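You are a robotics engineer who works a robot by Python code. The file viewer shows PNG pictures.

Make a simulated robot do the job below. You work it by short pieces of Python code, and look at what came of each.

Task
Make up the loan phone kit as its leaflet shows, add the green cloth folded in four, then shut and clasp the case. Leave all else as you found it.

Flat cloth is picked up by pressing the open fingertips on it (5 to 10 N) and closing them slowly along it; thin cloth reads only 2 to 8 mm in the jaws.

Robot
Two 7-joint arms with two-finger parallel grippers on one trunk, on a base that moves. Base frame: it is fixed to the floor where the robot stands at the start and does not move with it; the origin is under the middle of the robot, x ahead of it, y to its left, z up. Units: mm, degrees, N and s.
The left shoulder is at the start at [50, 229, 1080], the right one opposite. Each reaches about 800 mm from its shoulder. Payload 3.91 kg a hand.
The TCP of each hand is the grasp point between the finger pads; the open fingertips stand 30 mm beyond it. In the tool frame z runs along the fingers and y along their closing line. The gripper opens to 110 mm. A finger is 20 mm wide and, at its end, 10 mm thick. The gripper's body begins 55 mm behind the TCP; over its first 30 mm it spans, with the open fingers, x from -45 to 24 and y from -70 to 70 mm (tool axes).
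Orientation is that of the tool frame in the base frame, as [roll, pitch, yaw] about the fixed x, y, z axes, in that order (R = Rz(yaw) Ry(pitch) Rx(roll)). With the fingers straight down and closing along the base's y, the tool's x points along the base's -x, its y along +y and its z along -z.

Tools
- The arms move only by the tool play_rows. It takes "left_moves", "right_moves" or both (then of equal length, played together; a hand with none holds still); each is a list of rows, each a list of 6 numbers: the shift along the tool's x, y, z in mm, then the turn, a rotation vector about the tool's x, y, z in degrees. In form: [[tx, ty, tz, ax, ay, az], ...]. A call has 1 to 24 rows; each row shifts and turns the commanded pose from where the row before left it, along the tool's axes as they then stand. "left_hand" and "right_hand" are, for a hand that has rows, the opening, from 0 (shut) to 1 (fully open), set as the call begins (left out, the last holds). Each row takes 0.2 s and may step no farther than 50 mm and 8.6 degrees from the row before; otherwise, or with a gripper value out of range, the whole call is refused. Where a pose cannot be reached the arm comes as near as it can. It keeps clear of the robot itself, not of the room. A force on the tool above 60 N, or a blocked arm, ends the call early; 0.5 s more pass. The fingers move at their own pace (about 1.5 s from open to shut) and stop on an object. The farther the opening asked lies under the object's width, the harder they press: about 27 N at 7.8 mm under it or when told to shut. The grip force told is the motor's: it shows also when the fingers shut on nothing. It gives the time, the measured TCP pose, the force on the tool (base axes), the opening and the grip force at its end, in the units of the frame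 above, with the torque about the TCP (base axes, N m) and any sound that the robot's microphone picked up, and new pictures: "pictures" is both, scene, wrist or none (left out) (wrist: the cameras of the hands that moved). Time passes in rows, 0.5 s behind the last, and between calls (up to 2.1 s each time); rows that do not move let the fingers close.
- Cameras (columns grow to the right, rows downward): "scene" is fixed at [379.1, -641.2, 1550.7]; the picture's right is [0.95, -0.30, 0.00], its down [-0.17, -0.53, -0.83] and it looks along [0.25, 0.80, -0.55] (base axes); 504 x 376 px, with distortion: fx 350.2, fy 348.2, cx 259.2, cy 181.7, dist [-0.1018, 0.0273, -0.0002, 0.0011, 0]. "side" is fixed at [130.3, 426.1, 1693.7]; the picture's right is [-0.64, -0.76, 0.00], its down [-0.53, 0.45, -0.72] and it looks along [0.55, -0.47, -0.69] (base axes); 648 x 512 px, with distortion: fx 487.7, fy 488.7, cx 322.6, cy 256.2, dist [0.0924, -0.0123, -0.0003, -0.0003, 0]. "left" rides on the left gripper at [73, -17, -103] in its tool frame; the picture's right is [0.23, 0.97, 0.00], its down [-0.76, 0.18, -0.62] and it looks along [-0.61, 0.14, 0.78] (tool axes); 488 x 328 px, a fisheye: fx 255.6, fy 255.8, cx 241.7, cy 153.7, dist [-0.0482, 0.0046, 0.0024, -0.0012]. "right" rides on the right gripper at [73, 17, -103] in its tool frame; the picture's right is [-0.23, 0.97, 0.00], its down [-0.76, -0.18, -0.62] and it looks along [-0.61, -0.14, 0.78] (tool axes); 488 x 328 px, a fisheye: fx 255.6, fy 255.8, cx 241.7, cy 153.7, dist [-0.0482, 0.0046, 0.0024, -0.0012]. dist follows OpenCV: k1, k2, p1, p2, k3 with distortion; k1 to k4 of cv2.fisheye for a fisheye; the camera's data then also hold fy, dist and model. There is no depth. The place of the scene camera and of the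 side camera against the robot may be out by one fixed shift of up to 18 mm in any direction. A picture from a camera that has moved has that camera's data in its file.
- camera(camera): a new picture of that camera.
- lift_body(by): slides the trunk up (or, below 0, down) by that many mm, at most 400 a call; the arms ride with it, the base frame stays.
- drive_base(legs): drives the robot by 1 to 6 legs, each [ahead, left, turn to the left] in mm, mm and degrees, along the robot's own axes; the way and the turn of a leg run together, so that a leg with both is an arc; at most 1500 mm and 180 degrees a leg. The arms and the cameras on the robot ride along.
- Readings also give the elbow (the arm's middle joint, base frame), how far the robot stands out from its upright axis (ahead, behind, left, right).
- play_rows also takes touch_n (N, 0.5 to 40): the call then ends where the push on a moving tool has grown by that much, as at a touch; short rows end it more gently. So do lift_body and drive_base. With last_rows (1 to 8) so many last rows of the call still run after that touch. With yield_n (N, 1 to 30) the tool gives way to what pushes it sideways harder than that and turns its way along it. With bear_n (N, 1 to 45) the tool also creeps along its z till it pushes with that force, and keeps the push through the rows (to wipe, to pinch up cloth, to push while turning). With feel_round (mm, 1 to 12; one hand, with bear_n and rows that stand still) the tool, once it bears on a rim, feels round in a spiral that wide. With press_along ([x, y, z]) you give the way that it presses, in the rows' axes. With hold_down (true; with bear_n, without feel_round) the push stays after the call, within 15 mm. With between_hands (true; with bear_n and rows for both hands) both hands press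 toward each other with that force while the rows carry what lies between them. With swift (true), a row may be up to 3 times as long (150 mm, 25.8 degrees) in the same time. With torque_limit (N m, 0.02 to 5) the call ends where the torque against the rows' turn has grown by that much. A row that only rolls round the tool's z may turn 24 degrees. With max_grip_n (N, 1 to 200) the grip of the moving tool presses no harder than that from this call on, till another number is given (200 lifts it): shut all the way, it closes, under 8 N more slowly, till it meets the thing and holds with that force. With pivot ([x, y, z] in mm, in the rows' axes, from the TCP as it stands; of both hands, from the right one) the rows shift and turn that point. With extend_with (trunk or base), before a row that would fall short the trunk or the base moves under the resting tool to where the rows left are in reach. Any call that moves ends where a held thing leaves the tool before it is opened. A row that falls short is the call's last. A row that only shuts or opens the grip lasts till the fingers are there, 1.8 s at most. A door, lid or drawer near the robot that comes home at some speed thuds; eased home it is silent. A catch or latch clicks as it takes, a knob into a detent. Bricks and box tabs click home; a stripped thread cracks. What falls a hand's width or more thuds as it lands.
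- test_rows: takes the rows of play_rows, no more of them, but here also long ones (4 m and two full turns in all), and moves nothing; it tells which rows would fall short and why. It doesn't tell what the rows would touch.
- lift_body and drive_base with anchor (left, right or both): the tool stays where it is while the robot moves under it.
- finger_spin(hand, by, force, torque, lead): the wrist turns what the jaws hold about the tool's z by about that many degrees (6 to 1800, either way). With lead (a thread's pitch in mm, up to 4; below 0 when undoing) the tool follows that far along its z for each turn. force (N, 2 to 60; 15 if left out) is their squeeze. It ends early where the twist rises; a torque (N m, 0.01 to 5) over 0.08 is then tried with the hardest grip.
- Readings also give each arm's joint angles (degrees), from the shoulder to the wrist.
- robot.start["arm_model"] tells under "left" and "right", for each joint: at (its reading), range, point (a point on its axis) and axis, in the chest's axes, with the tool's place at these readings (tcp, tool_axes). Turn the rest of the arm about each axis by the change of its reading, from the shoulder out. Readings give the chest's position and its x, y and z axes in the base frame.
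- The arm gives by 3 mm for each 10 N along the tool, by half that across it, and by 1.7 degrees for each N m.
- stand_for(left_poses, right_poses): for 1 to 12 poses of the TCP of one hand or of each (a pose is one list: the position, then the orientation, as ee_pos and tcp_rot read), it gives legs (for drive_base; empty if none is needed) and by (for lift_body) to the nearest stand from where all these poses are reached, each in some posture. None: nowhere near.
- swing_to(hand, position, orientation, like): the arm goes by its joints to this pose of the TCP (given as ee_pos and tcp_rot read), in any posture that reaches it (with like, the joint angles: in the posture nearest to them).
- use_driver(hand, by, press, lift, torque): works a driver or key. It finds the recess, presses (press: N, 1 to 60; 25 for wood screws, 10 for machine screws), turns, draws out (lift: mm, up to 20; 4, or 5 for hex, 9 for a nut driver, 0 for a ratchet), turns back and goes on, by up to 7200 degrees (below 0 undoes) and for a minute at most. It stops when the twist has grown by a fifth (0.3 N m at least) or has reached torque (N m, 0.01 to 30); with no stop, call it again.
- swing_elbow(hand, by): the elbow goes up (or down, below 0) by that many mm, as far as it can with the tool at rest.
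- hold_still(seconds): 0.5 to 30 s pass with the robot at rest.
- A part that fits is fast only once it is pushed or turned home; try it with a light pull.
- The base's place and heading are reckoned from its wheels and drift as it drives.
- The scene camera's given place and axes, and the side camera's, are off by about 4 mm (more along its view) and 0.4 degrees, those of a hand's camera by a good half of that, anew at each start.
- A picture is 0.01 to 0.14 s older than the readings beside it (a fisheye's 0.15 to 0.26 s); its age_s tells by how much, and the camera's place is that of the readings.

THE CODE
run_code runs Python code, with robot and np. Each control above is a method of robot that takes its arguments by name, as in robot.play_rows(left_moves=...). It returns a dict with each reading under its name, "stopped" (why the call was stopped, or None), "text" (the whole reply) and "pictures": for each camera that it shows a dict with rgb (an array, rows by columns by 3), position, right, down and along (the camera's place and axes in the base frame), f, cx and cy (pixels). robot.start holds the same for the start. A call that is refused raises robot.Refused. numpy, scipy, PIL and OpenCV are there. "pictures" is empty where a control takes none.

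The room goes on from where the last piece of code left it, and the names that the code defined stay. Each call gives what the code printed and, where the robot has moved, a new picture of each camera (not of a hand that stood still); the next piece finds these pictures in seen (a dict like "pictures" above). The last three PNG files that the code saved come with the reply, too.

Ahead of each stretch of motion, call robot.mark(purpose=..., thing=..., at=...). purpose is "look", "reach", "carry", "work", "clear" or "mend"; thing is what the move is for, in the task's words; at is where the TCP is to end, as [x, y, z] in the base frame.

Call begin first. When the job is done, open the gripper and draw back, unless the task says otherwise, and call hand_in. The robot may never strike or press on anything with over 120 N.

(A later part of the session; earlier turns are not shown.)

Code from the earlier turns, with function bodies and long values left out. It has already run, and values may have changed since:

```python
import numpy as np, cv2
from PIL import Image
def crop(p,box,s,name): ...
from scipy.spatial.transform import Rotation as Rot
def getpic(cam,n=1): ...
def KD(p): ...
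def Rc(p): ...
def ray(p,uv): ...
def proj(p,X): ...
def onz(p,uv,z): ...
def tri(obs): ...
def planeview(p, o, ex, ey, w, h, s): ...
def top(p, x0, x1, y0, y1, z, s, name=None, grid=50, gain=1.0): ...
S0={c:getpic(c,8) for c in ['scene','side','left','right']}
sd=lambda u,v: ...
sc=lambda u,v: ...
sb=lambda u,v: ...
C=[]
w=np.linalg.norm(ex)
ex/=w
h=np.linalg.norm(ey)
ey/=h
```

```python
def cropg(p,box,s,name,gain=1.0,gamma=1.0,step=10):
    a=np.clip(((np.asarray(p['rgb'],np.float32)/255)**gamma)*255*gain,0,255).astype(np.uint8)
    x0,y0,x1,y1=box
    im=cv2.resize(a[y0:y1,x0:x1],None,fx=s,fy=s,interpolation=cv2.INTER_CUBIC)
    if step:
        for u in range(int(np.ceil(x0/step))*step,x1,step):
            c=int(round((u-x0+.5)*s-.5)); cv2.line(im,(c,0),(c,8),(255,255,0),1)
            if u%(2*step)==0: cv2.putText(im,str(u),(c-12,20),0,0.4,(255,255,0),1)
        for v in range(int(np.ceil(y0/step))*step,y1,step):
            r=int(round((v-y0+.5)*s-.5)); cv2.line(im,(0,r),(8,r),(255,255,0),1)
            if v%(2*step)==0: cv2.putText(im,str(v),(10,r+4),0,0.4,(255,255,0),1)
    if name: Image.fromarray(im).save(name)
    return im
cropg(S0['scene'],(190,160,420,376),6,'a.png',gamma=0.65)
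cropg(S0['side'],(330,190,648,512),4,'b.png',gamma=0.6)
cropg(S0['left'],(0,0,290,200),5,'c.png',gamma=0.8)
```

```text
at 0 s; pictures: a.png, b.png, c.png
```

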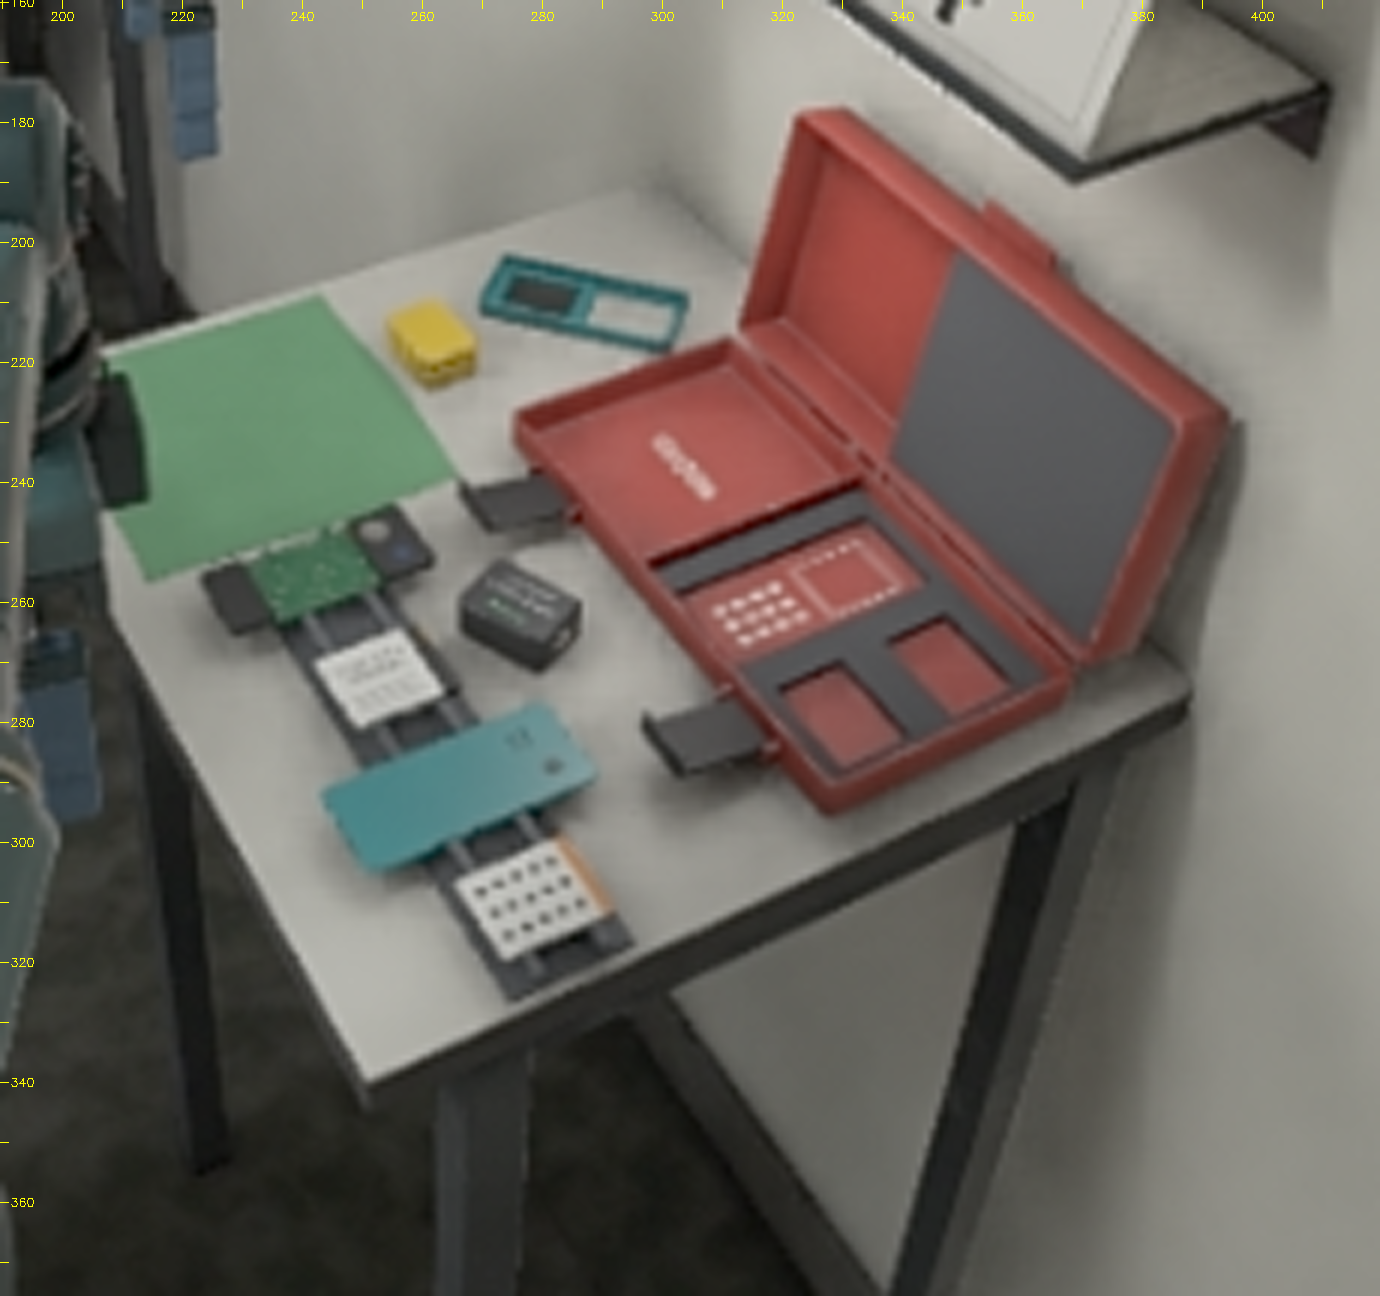

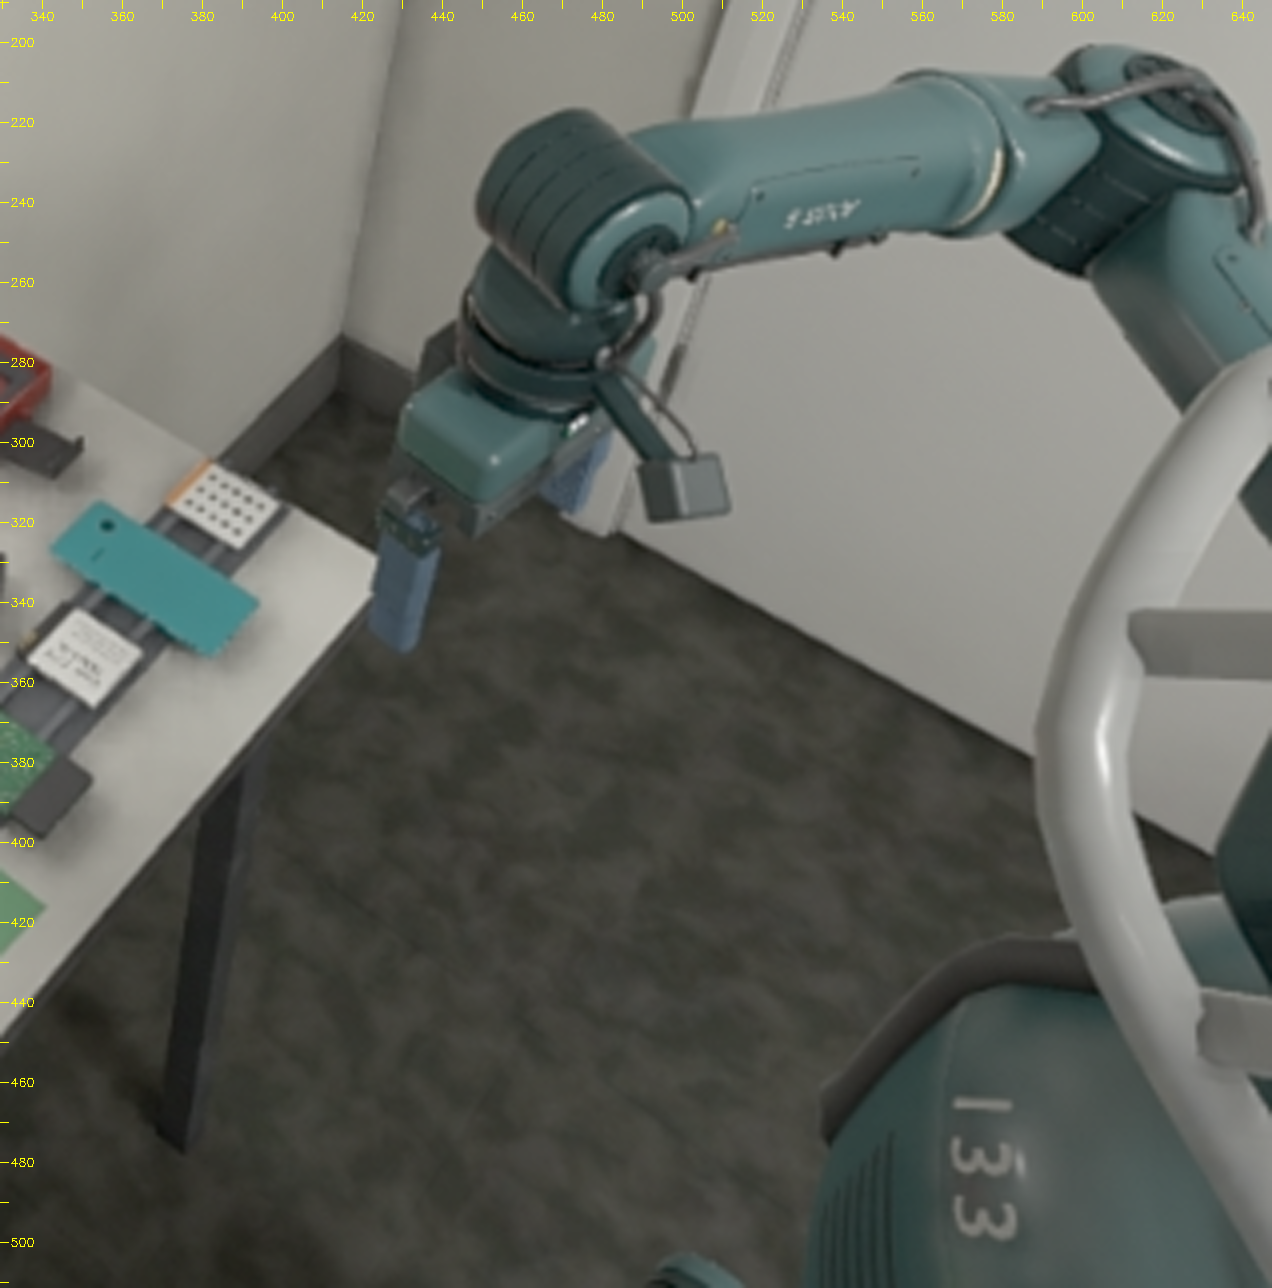

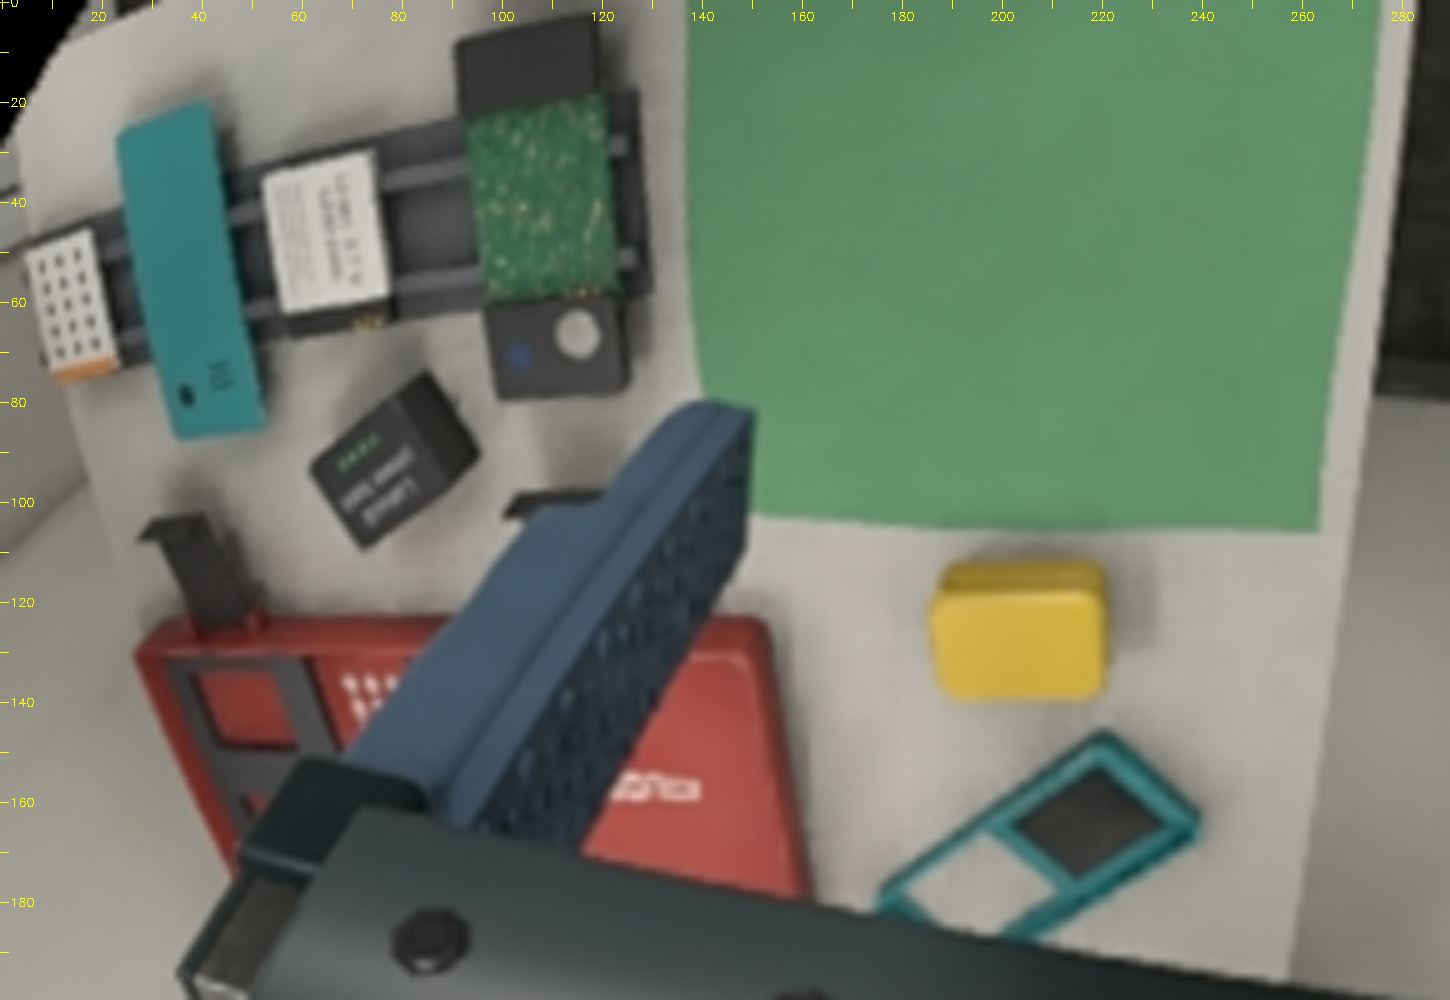

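```python
def px(box,s): return lambda u,v:(box[0]+(u+.5)/s-.5,box[1]+(v+.5)/s-.5)
a6=px((190,160),6); b4=px((330,190),4); c5=px((0,0),5)
print('leg foot NR',onz(S0['side'],b4(183,1155),0),onz(S0['side'],b4(155,1135),0))
print('leg foot NL',onz(S0['scene'],a6(195,1175),0),onz(S0['scene'],a6(230,1162),0))
for z in (60,120,180): print(z,onz(S0['side'],[b4(822,1100),b4(828,1140),b4(1000,935),b4(1080,937),b4(808,1270)],z).round(0))
cropg(S0['side'],(130,190,420,512),4,'a.png',gamma=0.75)
cropg(S0['right'],(180,20,488,210),5,'b.png',gamma=1)
cropg(S0['scene'],(100,70,300,300),5,'c.png',gamma=0.65)
```

```text
leg foot NR [[ 541.31097683 -152.80673692    0.        ]] [[ 567.89386153 -146.034206      0.        ]]
leg foot NL [[477.3933105  245.87277657   0.        ]] [[505.95827174 248.63334752   0.        ]]
60 [[ 228. -568.   60.]
 [ 207. -543.   60.]
 [ 211. -814.   60.]
 [ 169. -865.   60.]
 [ 164. -445.   60.]]
120 [[ 224. -532.  120.]
 [ 205. -508.  120.]
 [ 208. -768.  120.]
 [ 167. -817.  120.]
 [ 163. -413.  120.]]
180 [[ 221. -495.  180.]
 [ 202. -472.  180.]
 [ 205. -723.  180.]
 [ 166. -770.  180.]
 [ 162. -381.  180.]]
at 0 s; pictures: a.png, b.png, c.png
```

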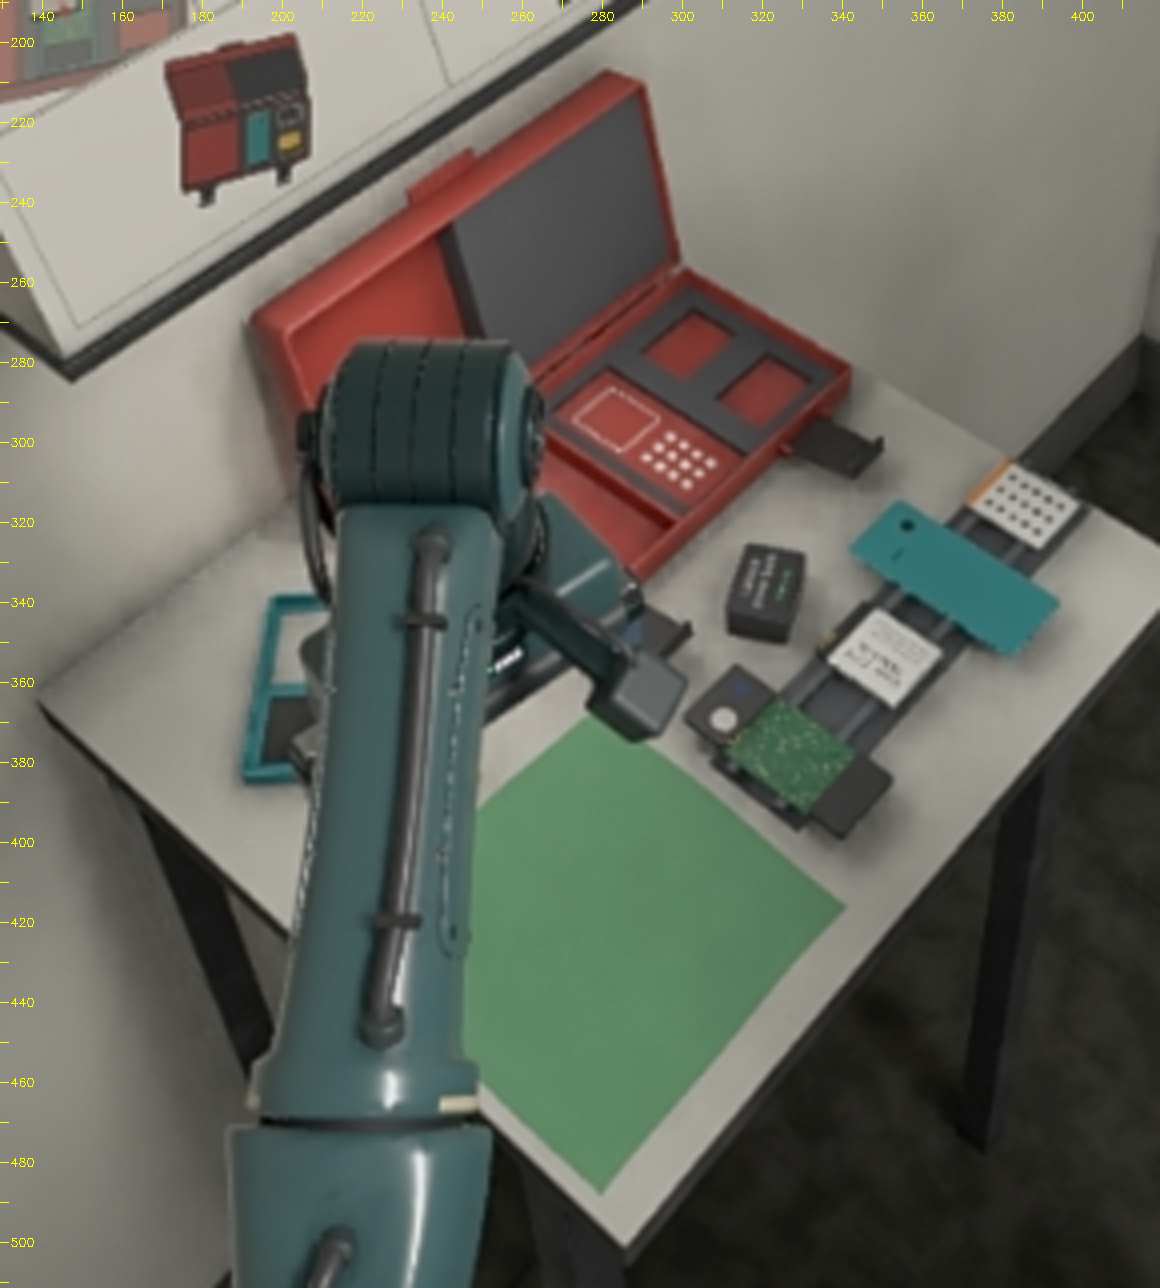

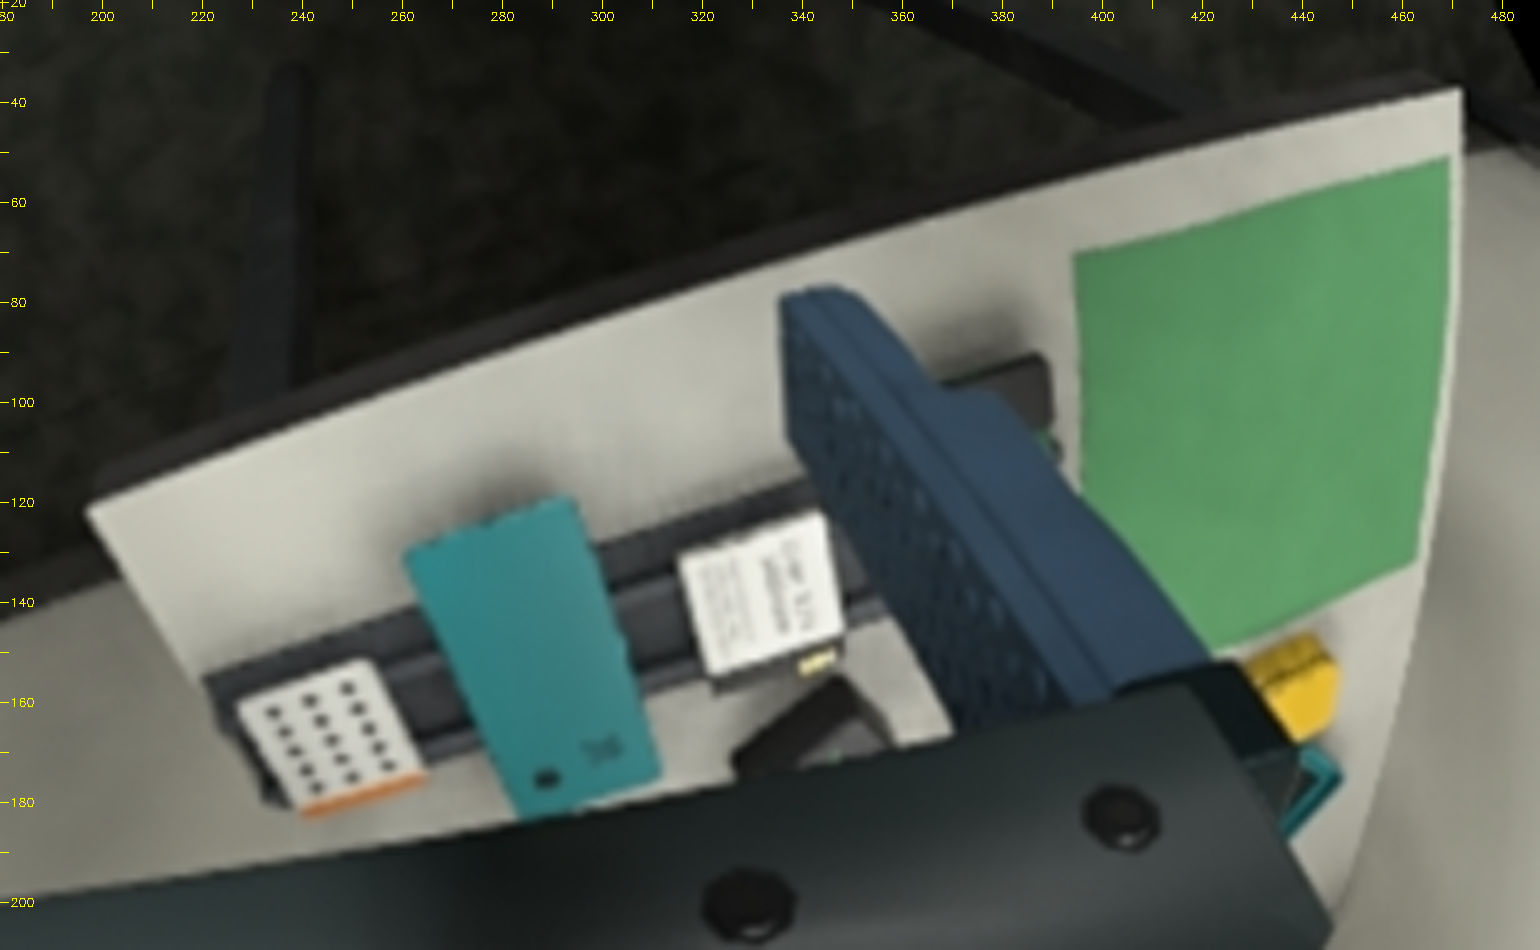

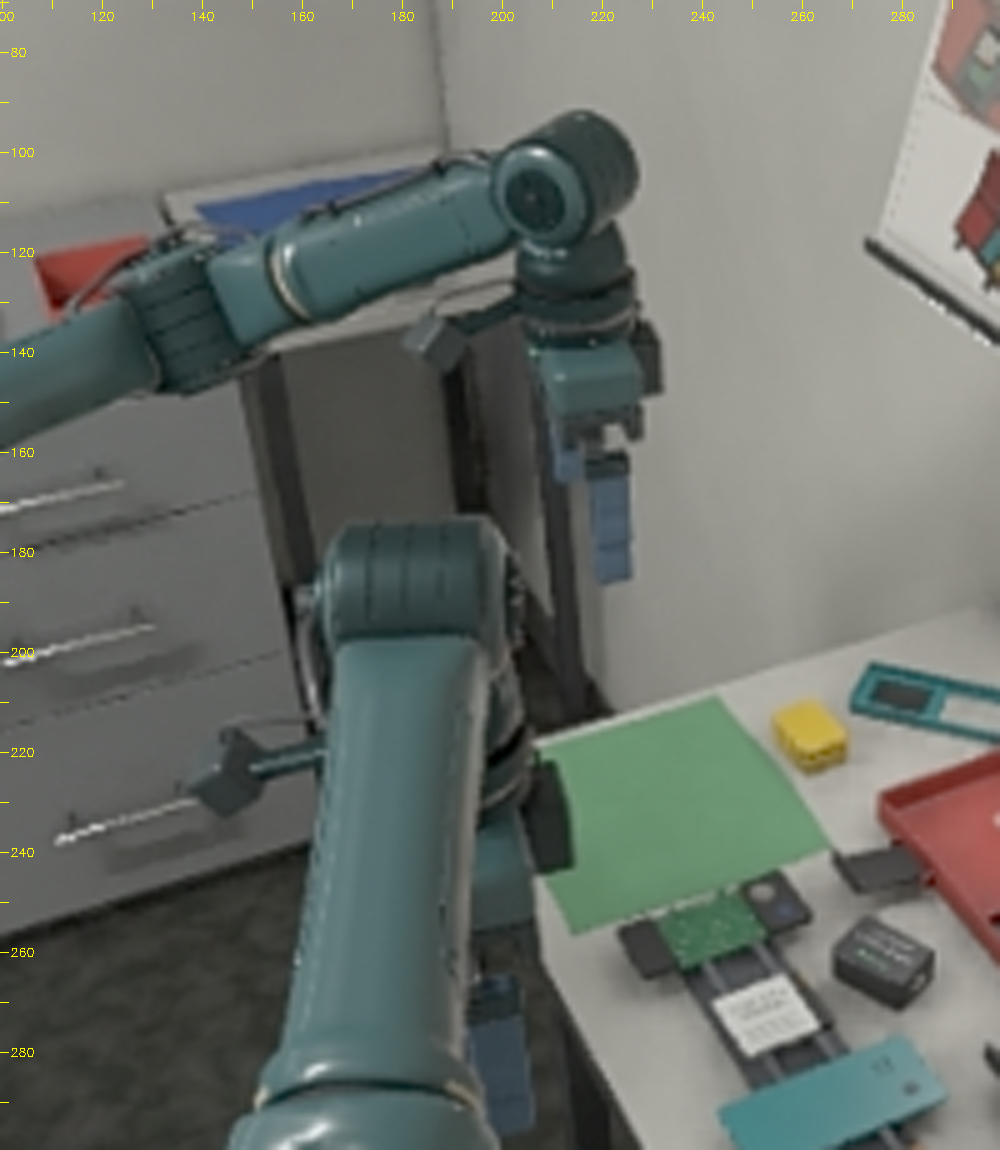

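```python
from scipy.optimize import least_squares
a4=px((130,190),4); r5=px((180,20),5); s5=px((100,70),5)
OB={
'cloth NR':dict(side=a4(847,907),scene=a6(148,582),right=r5(1073,255)),
'cloth NL':dict(side=a4(602,1193),right=r5(1449,156)),
'cloth FL':dict(scene=a6(320,295),left=c5(1318,532),right=r5(1416,561)),
'cloth FR':dict(scene=a6(458,479),side=a4(597,711)),
'cover hole':dict(side=a4(907,525),scene=a6(554,765),left=c5(186,396),right=r5(546,779)),
'key mid':dict(side=a4(1026,503),scene=a6(532,900),left=c5(69,297),right=r5(331,739)),
'speaker':dict(side=a4(723,719),scene=a6(375,531),left=c5(578,333)),
'table NR':dict(scene=a6(367,1082),right=r5(87,512)),
'table NL':dict(side=a4(626,1245),right=r5(1462,88)),
'table FL':dict(side=a4(38,695),scene=a6(640,183)),
'bat NL':dict(side=a4(894,707),scene=a6(317,660),left=c5(374,150),right=r5(823,513)),
'bat NR':dict(side=a4(942,655),scene=a6(360,728),left=c5(263,176),right=r5(678,557)),
'bank led':dict(side=a4(783,585),scene=a6(508,611),left=c5(359,453)),
'case NR':dict(side=a4(851,366),scene=a6(832,793),left=c5(137,655)),
'case NL':dict(scene=a6(514,413),left=c5(760,655)),
'case FR':dict(side=a4(686,268),scene=a6(1068,678)),
'lid TR':dict(side=a4(643,84),scene=a6(1185,423)),
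'lid TL':dict(side=a4(277,333),scene=a6(800,116)),
'lid TRback':dict(side=a4(610,70),scene=a6(1228,412)),
'tab R':dict(side=a4(470,149),scene=a6(1055,250)),
'tab L':dict(side=a4(409,192),scene=a6(990,200)),
'shell a':dict(side=a4(243,779),scene=a6(505,256),left=c5(1201,830),right=r5(1342,775)),
'shell b':dict(side=a4(271,596),scene=a6(690,294)),
'shell c':dict(scene=a6(481,300),left=c5(1104,737)),
'pocket key0':dict(side=a4(711,462),scene=a6(744,639)),
'pocket key1':dict(side=a4(647,457),scene=a6(777,587)),
'claspR tip R':dict(side=a4(882,437),scene=a6(671,758),left=c5(138,541)),
'shelf FL':dict(side=a4(70,382),scene=s5(866,245)),
'shelf FR':dict(side=sd(1127,678),scene=a6(1078,183)),
'leaf TL':dict(side=sd(22,347),scene=sc(449,60)),
'leaf TR':dict(side=sd(967,17),scene=sc(953,181)),
}
cams=['scene','side','left','right']
def adj(p,d):
    q=dict(p); R=Rot.from_rotvec(np.radians(d[3:6])).as_matrix()@Rc(p)
    q['position']=p['position']+d[:3]; q['right'],q['down'],q['along']=R.T
    return q
names=list(OB)
X0=np.array([tri([(S0[c],uv) for c,uv in OB[n].items()])[0] for n in names])
def res(v):
    sh=v[:3]; d=v[3:27].reshape(4,6); X=v[27:].reshape(-1,3); r=[]
    cs={c:adj(S0[c],d[i]+(np.r_[sh,0,0,0] if i<2 else 0)) for i,c in enumerate(cams)}
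    for n,x in zip(names,X):
        for c,uv in OB[n].items(): r+=list((proj(cs[c],x)[0]-uv)/0.5)
    r+=list(sh/9)
    for i in range(4):
        r+=list(d[i,:3]/(3 if i<2 else 1.5))+list(d[i,3:]/(0.3 if i<2 else 0.17))
    zs=[X[names.index(n),2] for n in ['table NR','table NL','table FL']]+[X[names.index(n),2]-1.5 for n in ['cloth NR','cloth NL','cloth FL','cloth FR']]
    r+=list((np.array(zs)-np.mean(zs))/0.7)
    return np.array(r)
sol=least_squares(res,np.r_[np.zeros(27),X0.ravel()],loss='soft_l1')
v=sol.x; print(v[:3].round(1)); print(v[3:27].reshape(4,6).round(2)); print(np.sqrt(np.mean(res(v)**2)))
DC={c:v[3:27].reshape(4,6)[i]+(np.r_[v[:3],0,0,0] if i<2 else 0) for i,c in enumerate(cams)}
PT=dict(zip(names,v[27:].reshape(-1,3)))
d=PT['table NL']-PT['table NR']; print('yaw',np.degrees(np.arctan2(-d[0],d[1])))
d=PT['case NL']-PT['case NR']; print('yaw case',np.degrees(np.arctan2(-d[0],d[1])))
TH=9.8
def T(X):
    c,s=np.cos(np.radians(TH)),np.sin(np.radians(TH)); X=np.array(X,float)
    return X@np.array([[c,-s,0],[s,c,0],[0,0,1]])
def B(U):
    c,s=np.cos(np.radians(TH)),np.sin(np.radians(TH)); U=np.array(U,float)
    return U@np.array([[c,-s,0],[s,c,0],[0,0,1]]).T
for n in names: print(n,PT[n].round(1),T(PT[n]).round(1))
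```

```text
[-4.7 -1.6 -5. ]
[[-0.44 -0.18 -1.97 -0.08  0.02  0.11]
 [-0.03  0.01  1.27 -0.2   0.03 -0.08]
 [-0.39  0.08  0.58 -0.04  0.03  0.03]
 [ 0.52 -0.04 -0.44 -0.06 -0.05 -0.06]]
0.6230315346725842
yaw 9.836319099676906
yaw case 9.987191920614377
cloth NR [464.6  86.2 802.5] [472.5   5.9 802.5]
cloth NL [435.9 255.1 802.6] [472.9 177.1 802.6]
cloth FL [605.4 282.8 802.6] [644.7 175.6 802.6]
cloth FR [632.1 113.3 802.4] [642.2   4.1 802.4]
cover hole [609.1 -89.1 815.8] [ 585.1 -191.5  815.8]
key mid [ 576.2 -150.9  816. ] [ 542.1 -246.8  816. ]
speaker [576.5  72.2 818.2] [580.3 -27.  818.2]
table NR [ 492.2 -201.1  801.2] [ 450.8 -281.9  801.2]
table NL [412.3 259.7 801.5] [450.5 185.8 801.5]
table FL [831.3 330.8 801.3] [875.4 184.5 801.3]
bat NL [ 5.266e+02 -2.000e-01  8.166e+02] [518.9 -89.9 816.6]
bat NR [533.6 -43.5 816.5] [ 518.4 -133.7  816.5]
bank led [618.1  -3.6 824.9] [ 608.4 -108.8  824.9]
case NR [ 717.3 -142.7  822.1] [ 682.6 -262.7  822.1]
case NL [669.1 131.5 820.7] [681.7  15.7 820.7]
case FR [ 847.1 -118.3  823.5] [ 814.6 -260.8  823.5]
lid TR [ 876.8 -112.2  960.9] [ 844.9 -259.8  960.9]
lid TL [832.7 159.2 959.3] [847.7  15.1 959.3]
lid TRback [ 903.3 -107.7  956.9] [ 871.8 -259.9  956.9]
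tab R [884.5   4.8 967.9] [ 872.5 -145.8  967.9]
tab L [876.9  50.6 966.8] [872.7 -99.4 966.8]
shell a [714.5 274.6 808.9] [750.9 149.  808.9]
shell b [802.7 208.9 810.5] [826.5  69.2 810.5]
shell c [685.1 237.2 809.5] [715.5 117.1 809.5]
pocket key0 [723.7 -37.9 806.7] [ 706.7 -160.5  806.7]
pocket key1 [752.4 -11.7 805.9] [ 739.4 -139.6  805.9]
claspR tip R [ 656.7 -112.1  832.5] [ 628.1 -222.2  832.5]
shelf FL [ 709.2  291.5 1117.6] [ 748.4  166.5 1117.6]
shelf FR [ 782.3 -130.  1117.3] [ 748.8 -261.3 1117.3]
leaf TL [ 791.5  302.5 1412.2] [ 831.5  163.3 1412.2]
leaf TR [ 864.6 -110.  1412.3] [ 833.3 -255.5 1412.3]
at 0 s; pictures: none, as the robot has not moved
```

```python
A0={c:adj(S0[c],DC[c]) for c in cams}
print('shelf back',T(onz(A0['scene'],a6(1330,88),1122)).round(0), T(onz(A0['side'],sd(240,992),1122)).round(0))
print('wall foot',T(onz(A0['side'],[b4(340,393),b4(250,475)],0)).round(0))
cropg(S0['right'],(200,0,440,130),5,'a.png',gamma=0.45,gain=1.3)
cropg(S0['side'],(350,360,420,490),8,'b.png',gamma=0.45,gain=1.3)
cropg(S0['scene'],(200,260,300,376),8,'c.png',gamma=0.45,gain=1.3)
def RT(ang,tiltx=0,tilty=0):
    # fingers down, tool x (camera side) at angle ang in the table frame; then tilts about tool x, y
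    a=np.radians(ang+TH); x=np.array([np.cos(a),np.sin(a),0]); z=np.array([0,0,-1.]); y=np.cross(z,x)
    return np.c_[x,y,z]@Rot.from_euler('x',tiltx,degrees=True).as_matrix()@Rot.from_euler('y',tilty,degrees=True).as_matrix()
def pose(U,R): return list(map(float,np.r_[B(U),Rot.from_matrix(R).as_euler('xyz',degrees=True)]))
L=[pose([790,73,832],RT(133)),pose([720,-149,840],RT(0)),pose([490,160,830],RT(90)),pose([670,95,840],RT(180))]
Rr=[pose([782,-215,845],RT(180)),pose([748,-149,845],RT(180)),pose([542,-247,843],RT(180)),pose([490,20,830],RT(-90))]
print(robot.stand_for(left_poses=L,right_poses=Rr))
AM=robot.start['arm_model']
def fk(hand,q,allp=False):
    m=AM[hand]; R=np.eye(3); t=np.zeros(3); pts=[]
    for i in range(7):
        p=np.array(m['point'][i]); a=np.array(m['axis'][i]); a=a/np.linalg.norm(a)
        pts.append(R@p+t)
        Ri=Rot.from_rotvec(a*np.radians(q[i]-m['at'][i])).as_matrix()
        t=R@(p-Ri@p)+t; R=R@Ri
    P=R@np.array(m['tcp'])+t; Rt=R@np.array(m['tool_axes']).T
    return (P,Rt,np.array(pts)) if allp else (P,Rt)
for e in (2,10,20,30,40,60,144):
    q=list(AM['left']['at']); q[3]=e; _,_,pts=fk('left',q,True); print(e,np.linalg.norm(pts[5]-pts[1]).round(1))
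```

```text
shelf back [[ 875. -262. 1122.]] [[ 876.  167. 1122.]]
wall foot [[  859. -1073.     0.]
 [  869.  -901.    -0.]]
{'stopped': None, 'text': 'legs: [[225.0, -75.0, 0.0], [0.0, 0.0, 15.0]]\nby: 0.0', 'legs': [[225.0, -75.0, 0.0], [0.0, 0.0, 15.0]], 'by': 0.0, 'pictures': {}}
2 610.6
10 611.1
20 607.6
30 599.5
40 586.9
60 548.3
144 226.8
at 0 s; pictures: scene, side, a.png, b.png, c.png
```

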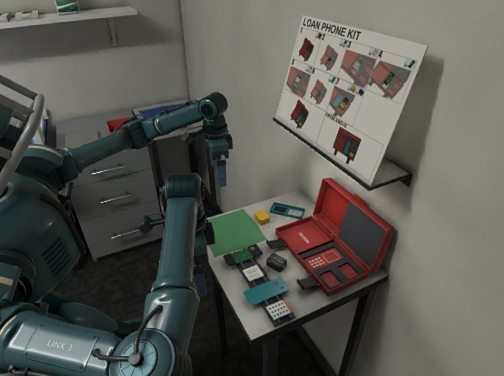

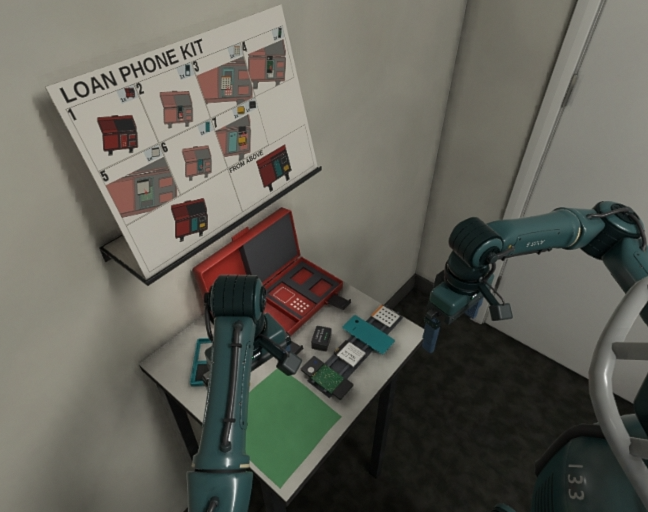

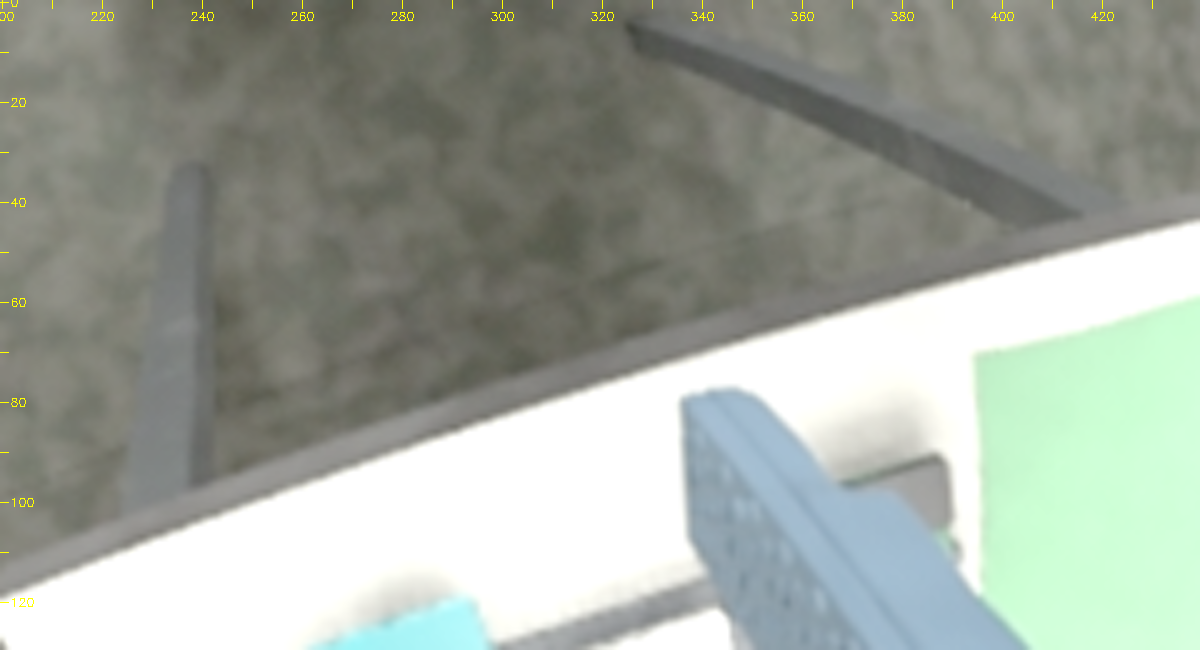

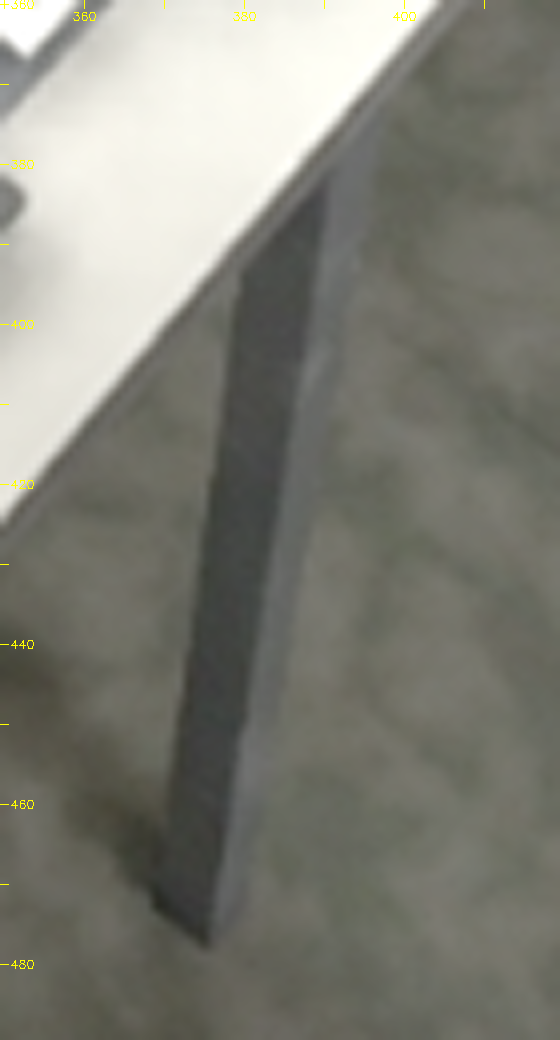

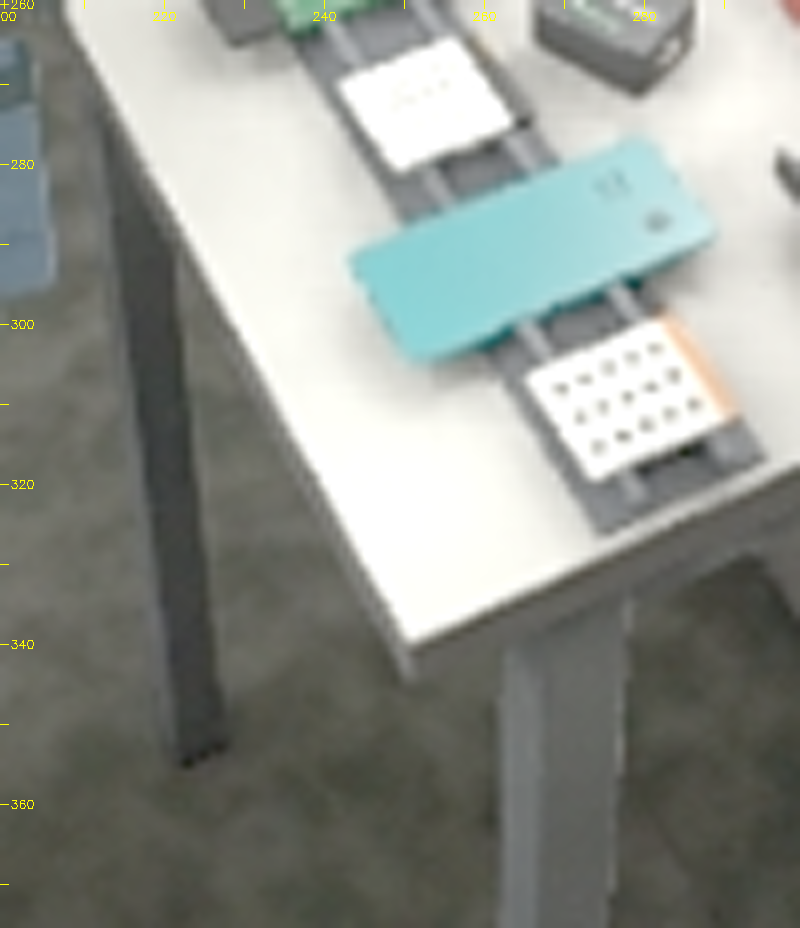

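```python
print('leg NR',T(onz(A0['side'],[(375.7,477.3),(368.5,472)],0)).round(0),T(onz(A0['right'],[(233,33),(239.5,31.5),(242,36)],0)).round(0))
print('leg NL',T(onz(A0['scene'],[(222,355.3),(228,352.5)],0)).round(0),T(onz(A0['right'],[(325,4),(326.5,9)],0)).round(0))
im1=cropg(S0['scene'],(0,150,260,376),4,None,gamma=0.55)
im2=cropg(S0['side'],(350,330,648,512),4,None,gamma=0.55)
for im,c,o in ((im1,'scene',(0,150)),(im2,'side',(350,330))):
    for z,col in ((50,(255,0,0)),(250,(0,255,255))):
        pts=np.array([[295,y,z] for y in np.linspace(-260,260,14)])
        for q in proj(A0[c],pts): cv2.circle(im,(int((q[0]-o[0])*4),int((q[1]-o[1])*4)),3,col,-1)
Image.fromarray(im1).save('a.png');Image.fromarray(im2).save('b.png')
```

```text
leg NR [[ 500. -252.    0.]
 [ 529. -251.    0.]] [[ 495. -275.    0.]
 [ 499. -246.    0.]
 [ 523. -245.    0.]]
leg NL [[503. 155.   0.]
 [533. 155.   0.]] [[502. 150.   0.]
 [526. 149.   0.]]
at 0 s; pictures: a.png, b.png
```

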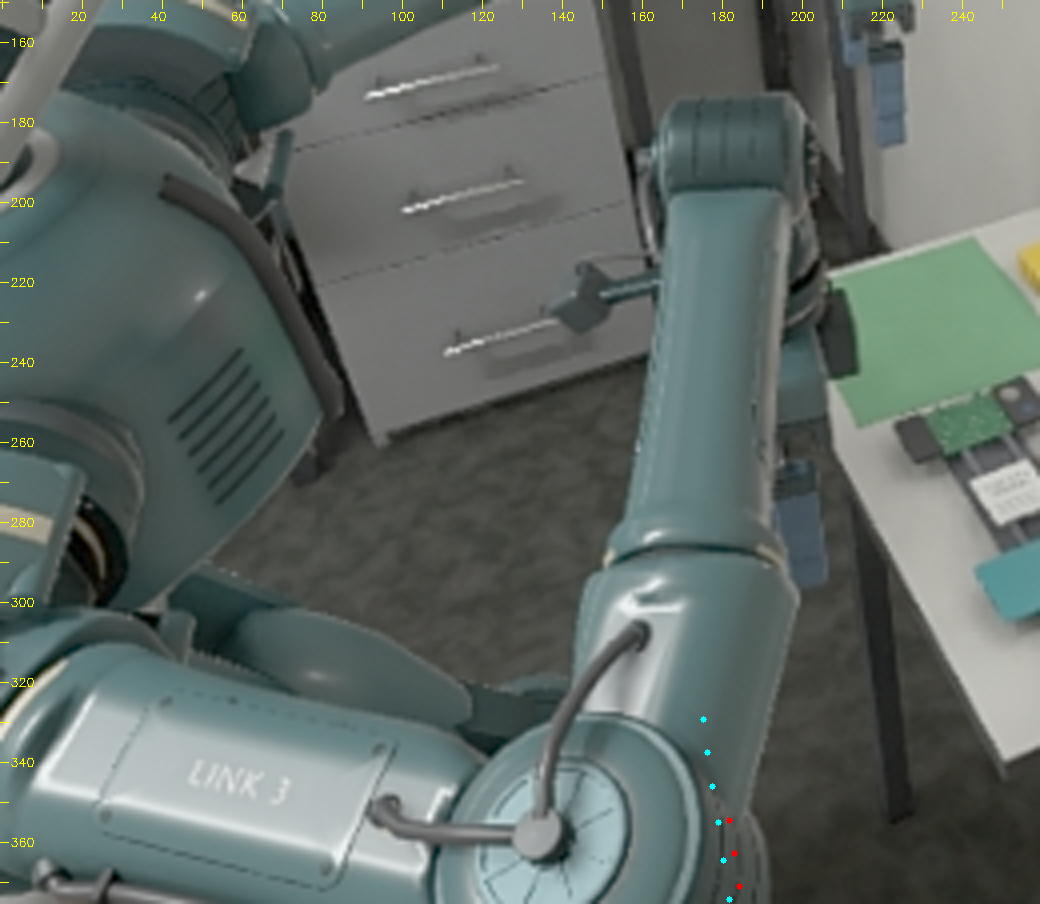

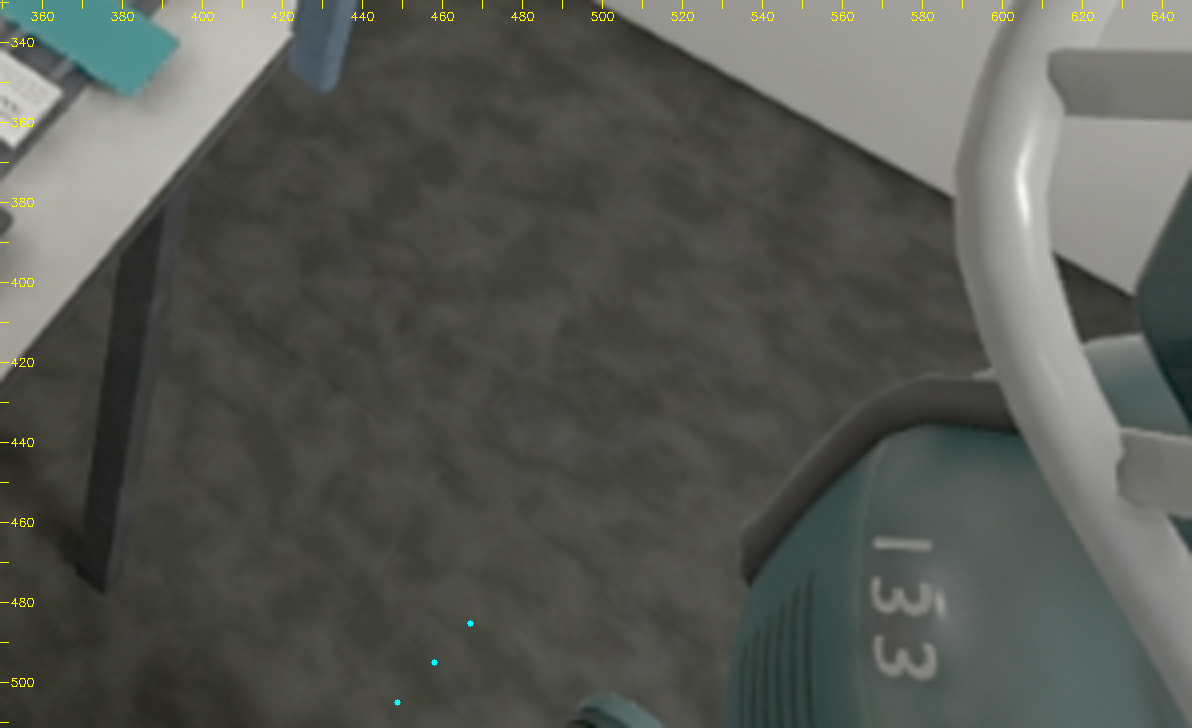

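```python
from scipy.spatial.transform import Slerp
ST={'r':robot.start}
def upd(r):
    if 'left_ee_pos' in r: ST['r']=r
    return r
def cur(h):
    r=ST['r']; return np.array(r[h+'_ee_pos'],float),Rot.from_euler('xyz',r[h+'_tcp_rot'],degrees=True).as_matrix()
def show(r=None,hands=('left','right')):
    r=r or ST['r']
    print('t',r['time_s'],'stopped',r['stopped'],'| base',r['robot x, y, heading'],'chest',r['chest position'])
    for h in hands:
        R=Rot.from_euler('xyz',r[h+'_tcp_rot'],degrees=True).as_matrix(); x=T(R[:,0]); z=T(R[:,2])
        print(h,'T',T(r[h+'_ee_pos']).round(1),'ang',round(np.degrees(np.arctan2(x[1],x[0])),2),'z',z.round(3),'F',T(r[h+'_ft_force']).round(1),'M',T(r[h+'_torque']).round(2),'open',r[h+'_opening'],'grip',r[h+'_gripper_force'],'q',r[h+'_joint angles'])
    known=('time_s','left_','right_','trunk travel','robot x','stands out','chest','at ')
    for l in r['text'].split('\n'):
        if l.strip() and not l.startswith(known): print('  >>',l)
def curve(h,wps,start=None,rnd=0):
    # dense path through waypoints (U in table frame, R), corners rounded by rnd mm
    P0,R0=start or cur(h); Ps=[P0]+[B(w[0]) for w in wps]; Rs=[R0]
    for w in wps: Rs.append(Rs[-1] if w[1] is None else w[1])
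    P=[P0];Q=[Rot.from_matrix(R0)]
    for i in range(len(wps)):
        rv=Rot.from_matrix(Rs[i].T@Rs[i+1]).as_rotvec()
        n=int(max(np.linalg.norm(Ps[i+1]-Ps[i]),np.degrees(np.linalg.norm(rv))*2,1))+1
        for k in range(1,n+1):
            P.append(Ps[i]+(Ps[i+1]-Ps[i])*k/n); Q.append(Rot.from_matrix(Rs[i])*Rot.from_rotvec(rv*k/n))
    P=np.array(P)
    if rnd:
        N=len(P); S=P.copy()
        for k in range(N):
            w=min(int(rnd),k,N-1-k); S[k]=P[k-w:k+w+1].mean(0)
        P=S
    return P,Q
def cost(P,Q,v,w):
    d=np.linalg.norm(np.diff(P,axis=0),axis=1)/v
    a=np.array([np.degrees((Q[i].inv()*Q[i+1]).magnitude()) for i in range(len(Q)-1)])/w
    return np.r_[0,np.cumsum(np.maximum(np.maximum(d,a),1e-9))]
def mkrows(P,Q,n,v,w,ease=True):
    s=cost(P,Q,v,w); wt=np.ones(n)
    if ease and n>=4: wt[0]=0.55; wt[-1]=0.45
    if ease and n>=7: wt[-2]=0.8
    tt=np.cumsum(wt)/wt.sum()*s[-1]; tt[-1]=s[-1]
    sl=Slerp(s,Rot.concatenate(Q)); rows=[]; p=P[0]; R=Q[0].as_matrix()
    for t in tt:
        pn=np.array([np.interp(t,s,P[:,k]) for k in range(3)]); Rn=sl(t).as_matrix()
        rows.append([round(float(x),3) for x in np.r_[R.T@(pn-p),np.degrees(Rot.from_matrix(R.T@Rn).as_rotvec())]]); p,R=pn,Rn
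    return rows
def plan(left=None,right=None,v=32,w=8.0,rnd=15,n=None,ease=True):
    cs={h:curve(h,wp,rnd=rnd) for h,wp in (('left',left),('right',right)) if wp}
    need=max(cost(*c,v,w)[-1] for c in cs.values())
    if n is None: n=int(np.ceil(need+(1.2 if (ease and need>3) else 0)))
    n=max(n,1)
    return {h+'_moves':mkrows(*c,n,v,w,ease) for h,c in cs.items()}
def test(pl):
    for k in pl: print(k,len(pl[k]))
    print(robot.test_rows(**{k:v[:24] for k,v in pl.items()})['text'])
def play(pl,lo=None,ro=None,still=0,quiet=False,**kw):
    pl={k:v+[[0]*6]*still for k,v in pl.items()}
    n=len(next(iter(pl.values()))); i=0
    while i<n:
        a={k:v[i:i+24] for k,v in pl.items()}
        if i==0 and lo is not None: a['left_hand']=float(np.clip(lo/110,0,1))
        if i==0 and ro is not None: a['right_hand']=float(np.clip(ro/110,0,1))
        r=upd(robot.play_rows(**a,**kw)); i+=24
        if r['stopped']: break
    if not quiet: show(r,[k[:-6] for k in pl])
    return r
def mark(purpose,thing,U): robot.mark(purpose=purpose,thing=thing,at=[float(x) for x in B(U)])
# pre-grasp as it will stand after the drive
hb=np.radians(0.3); Rb=np.array([[np.cos(hb),-np.sin(hb),0],[np.sin(hb),np.cos(hb),0],[0,0,1]])
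Ppre=Rb@np.array([754-162,111+90,875])+[0.3,-2.2,0]
pl=plan(left=[(T(Ppre),RT(133-9.5))]); test(pl)
```

```text
left_moves 8
every row is in reach
at 0 s; pictures: scene, side
```

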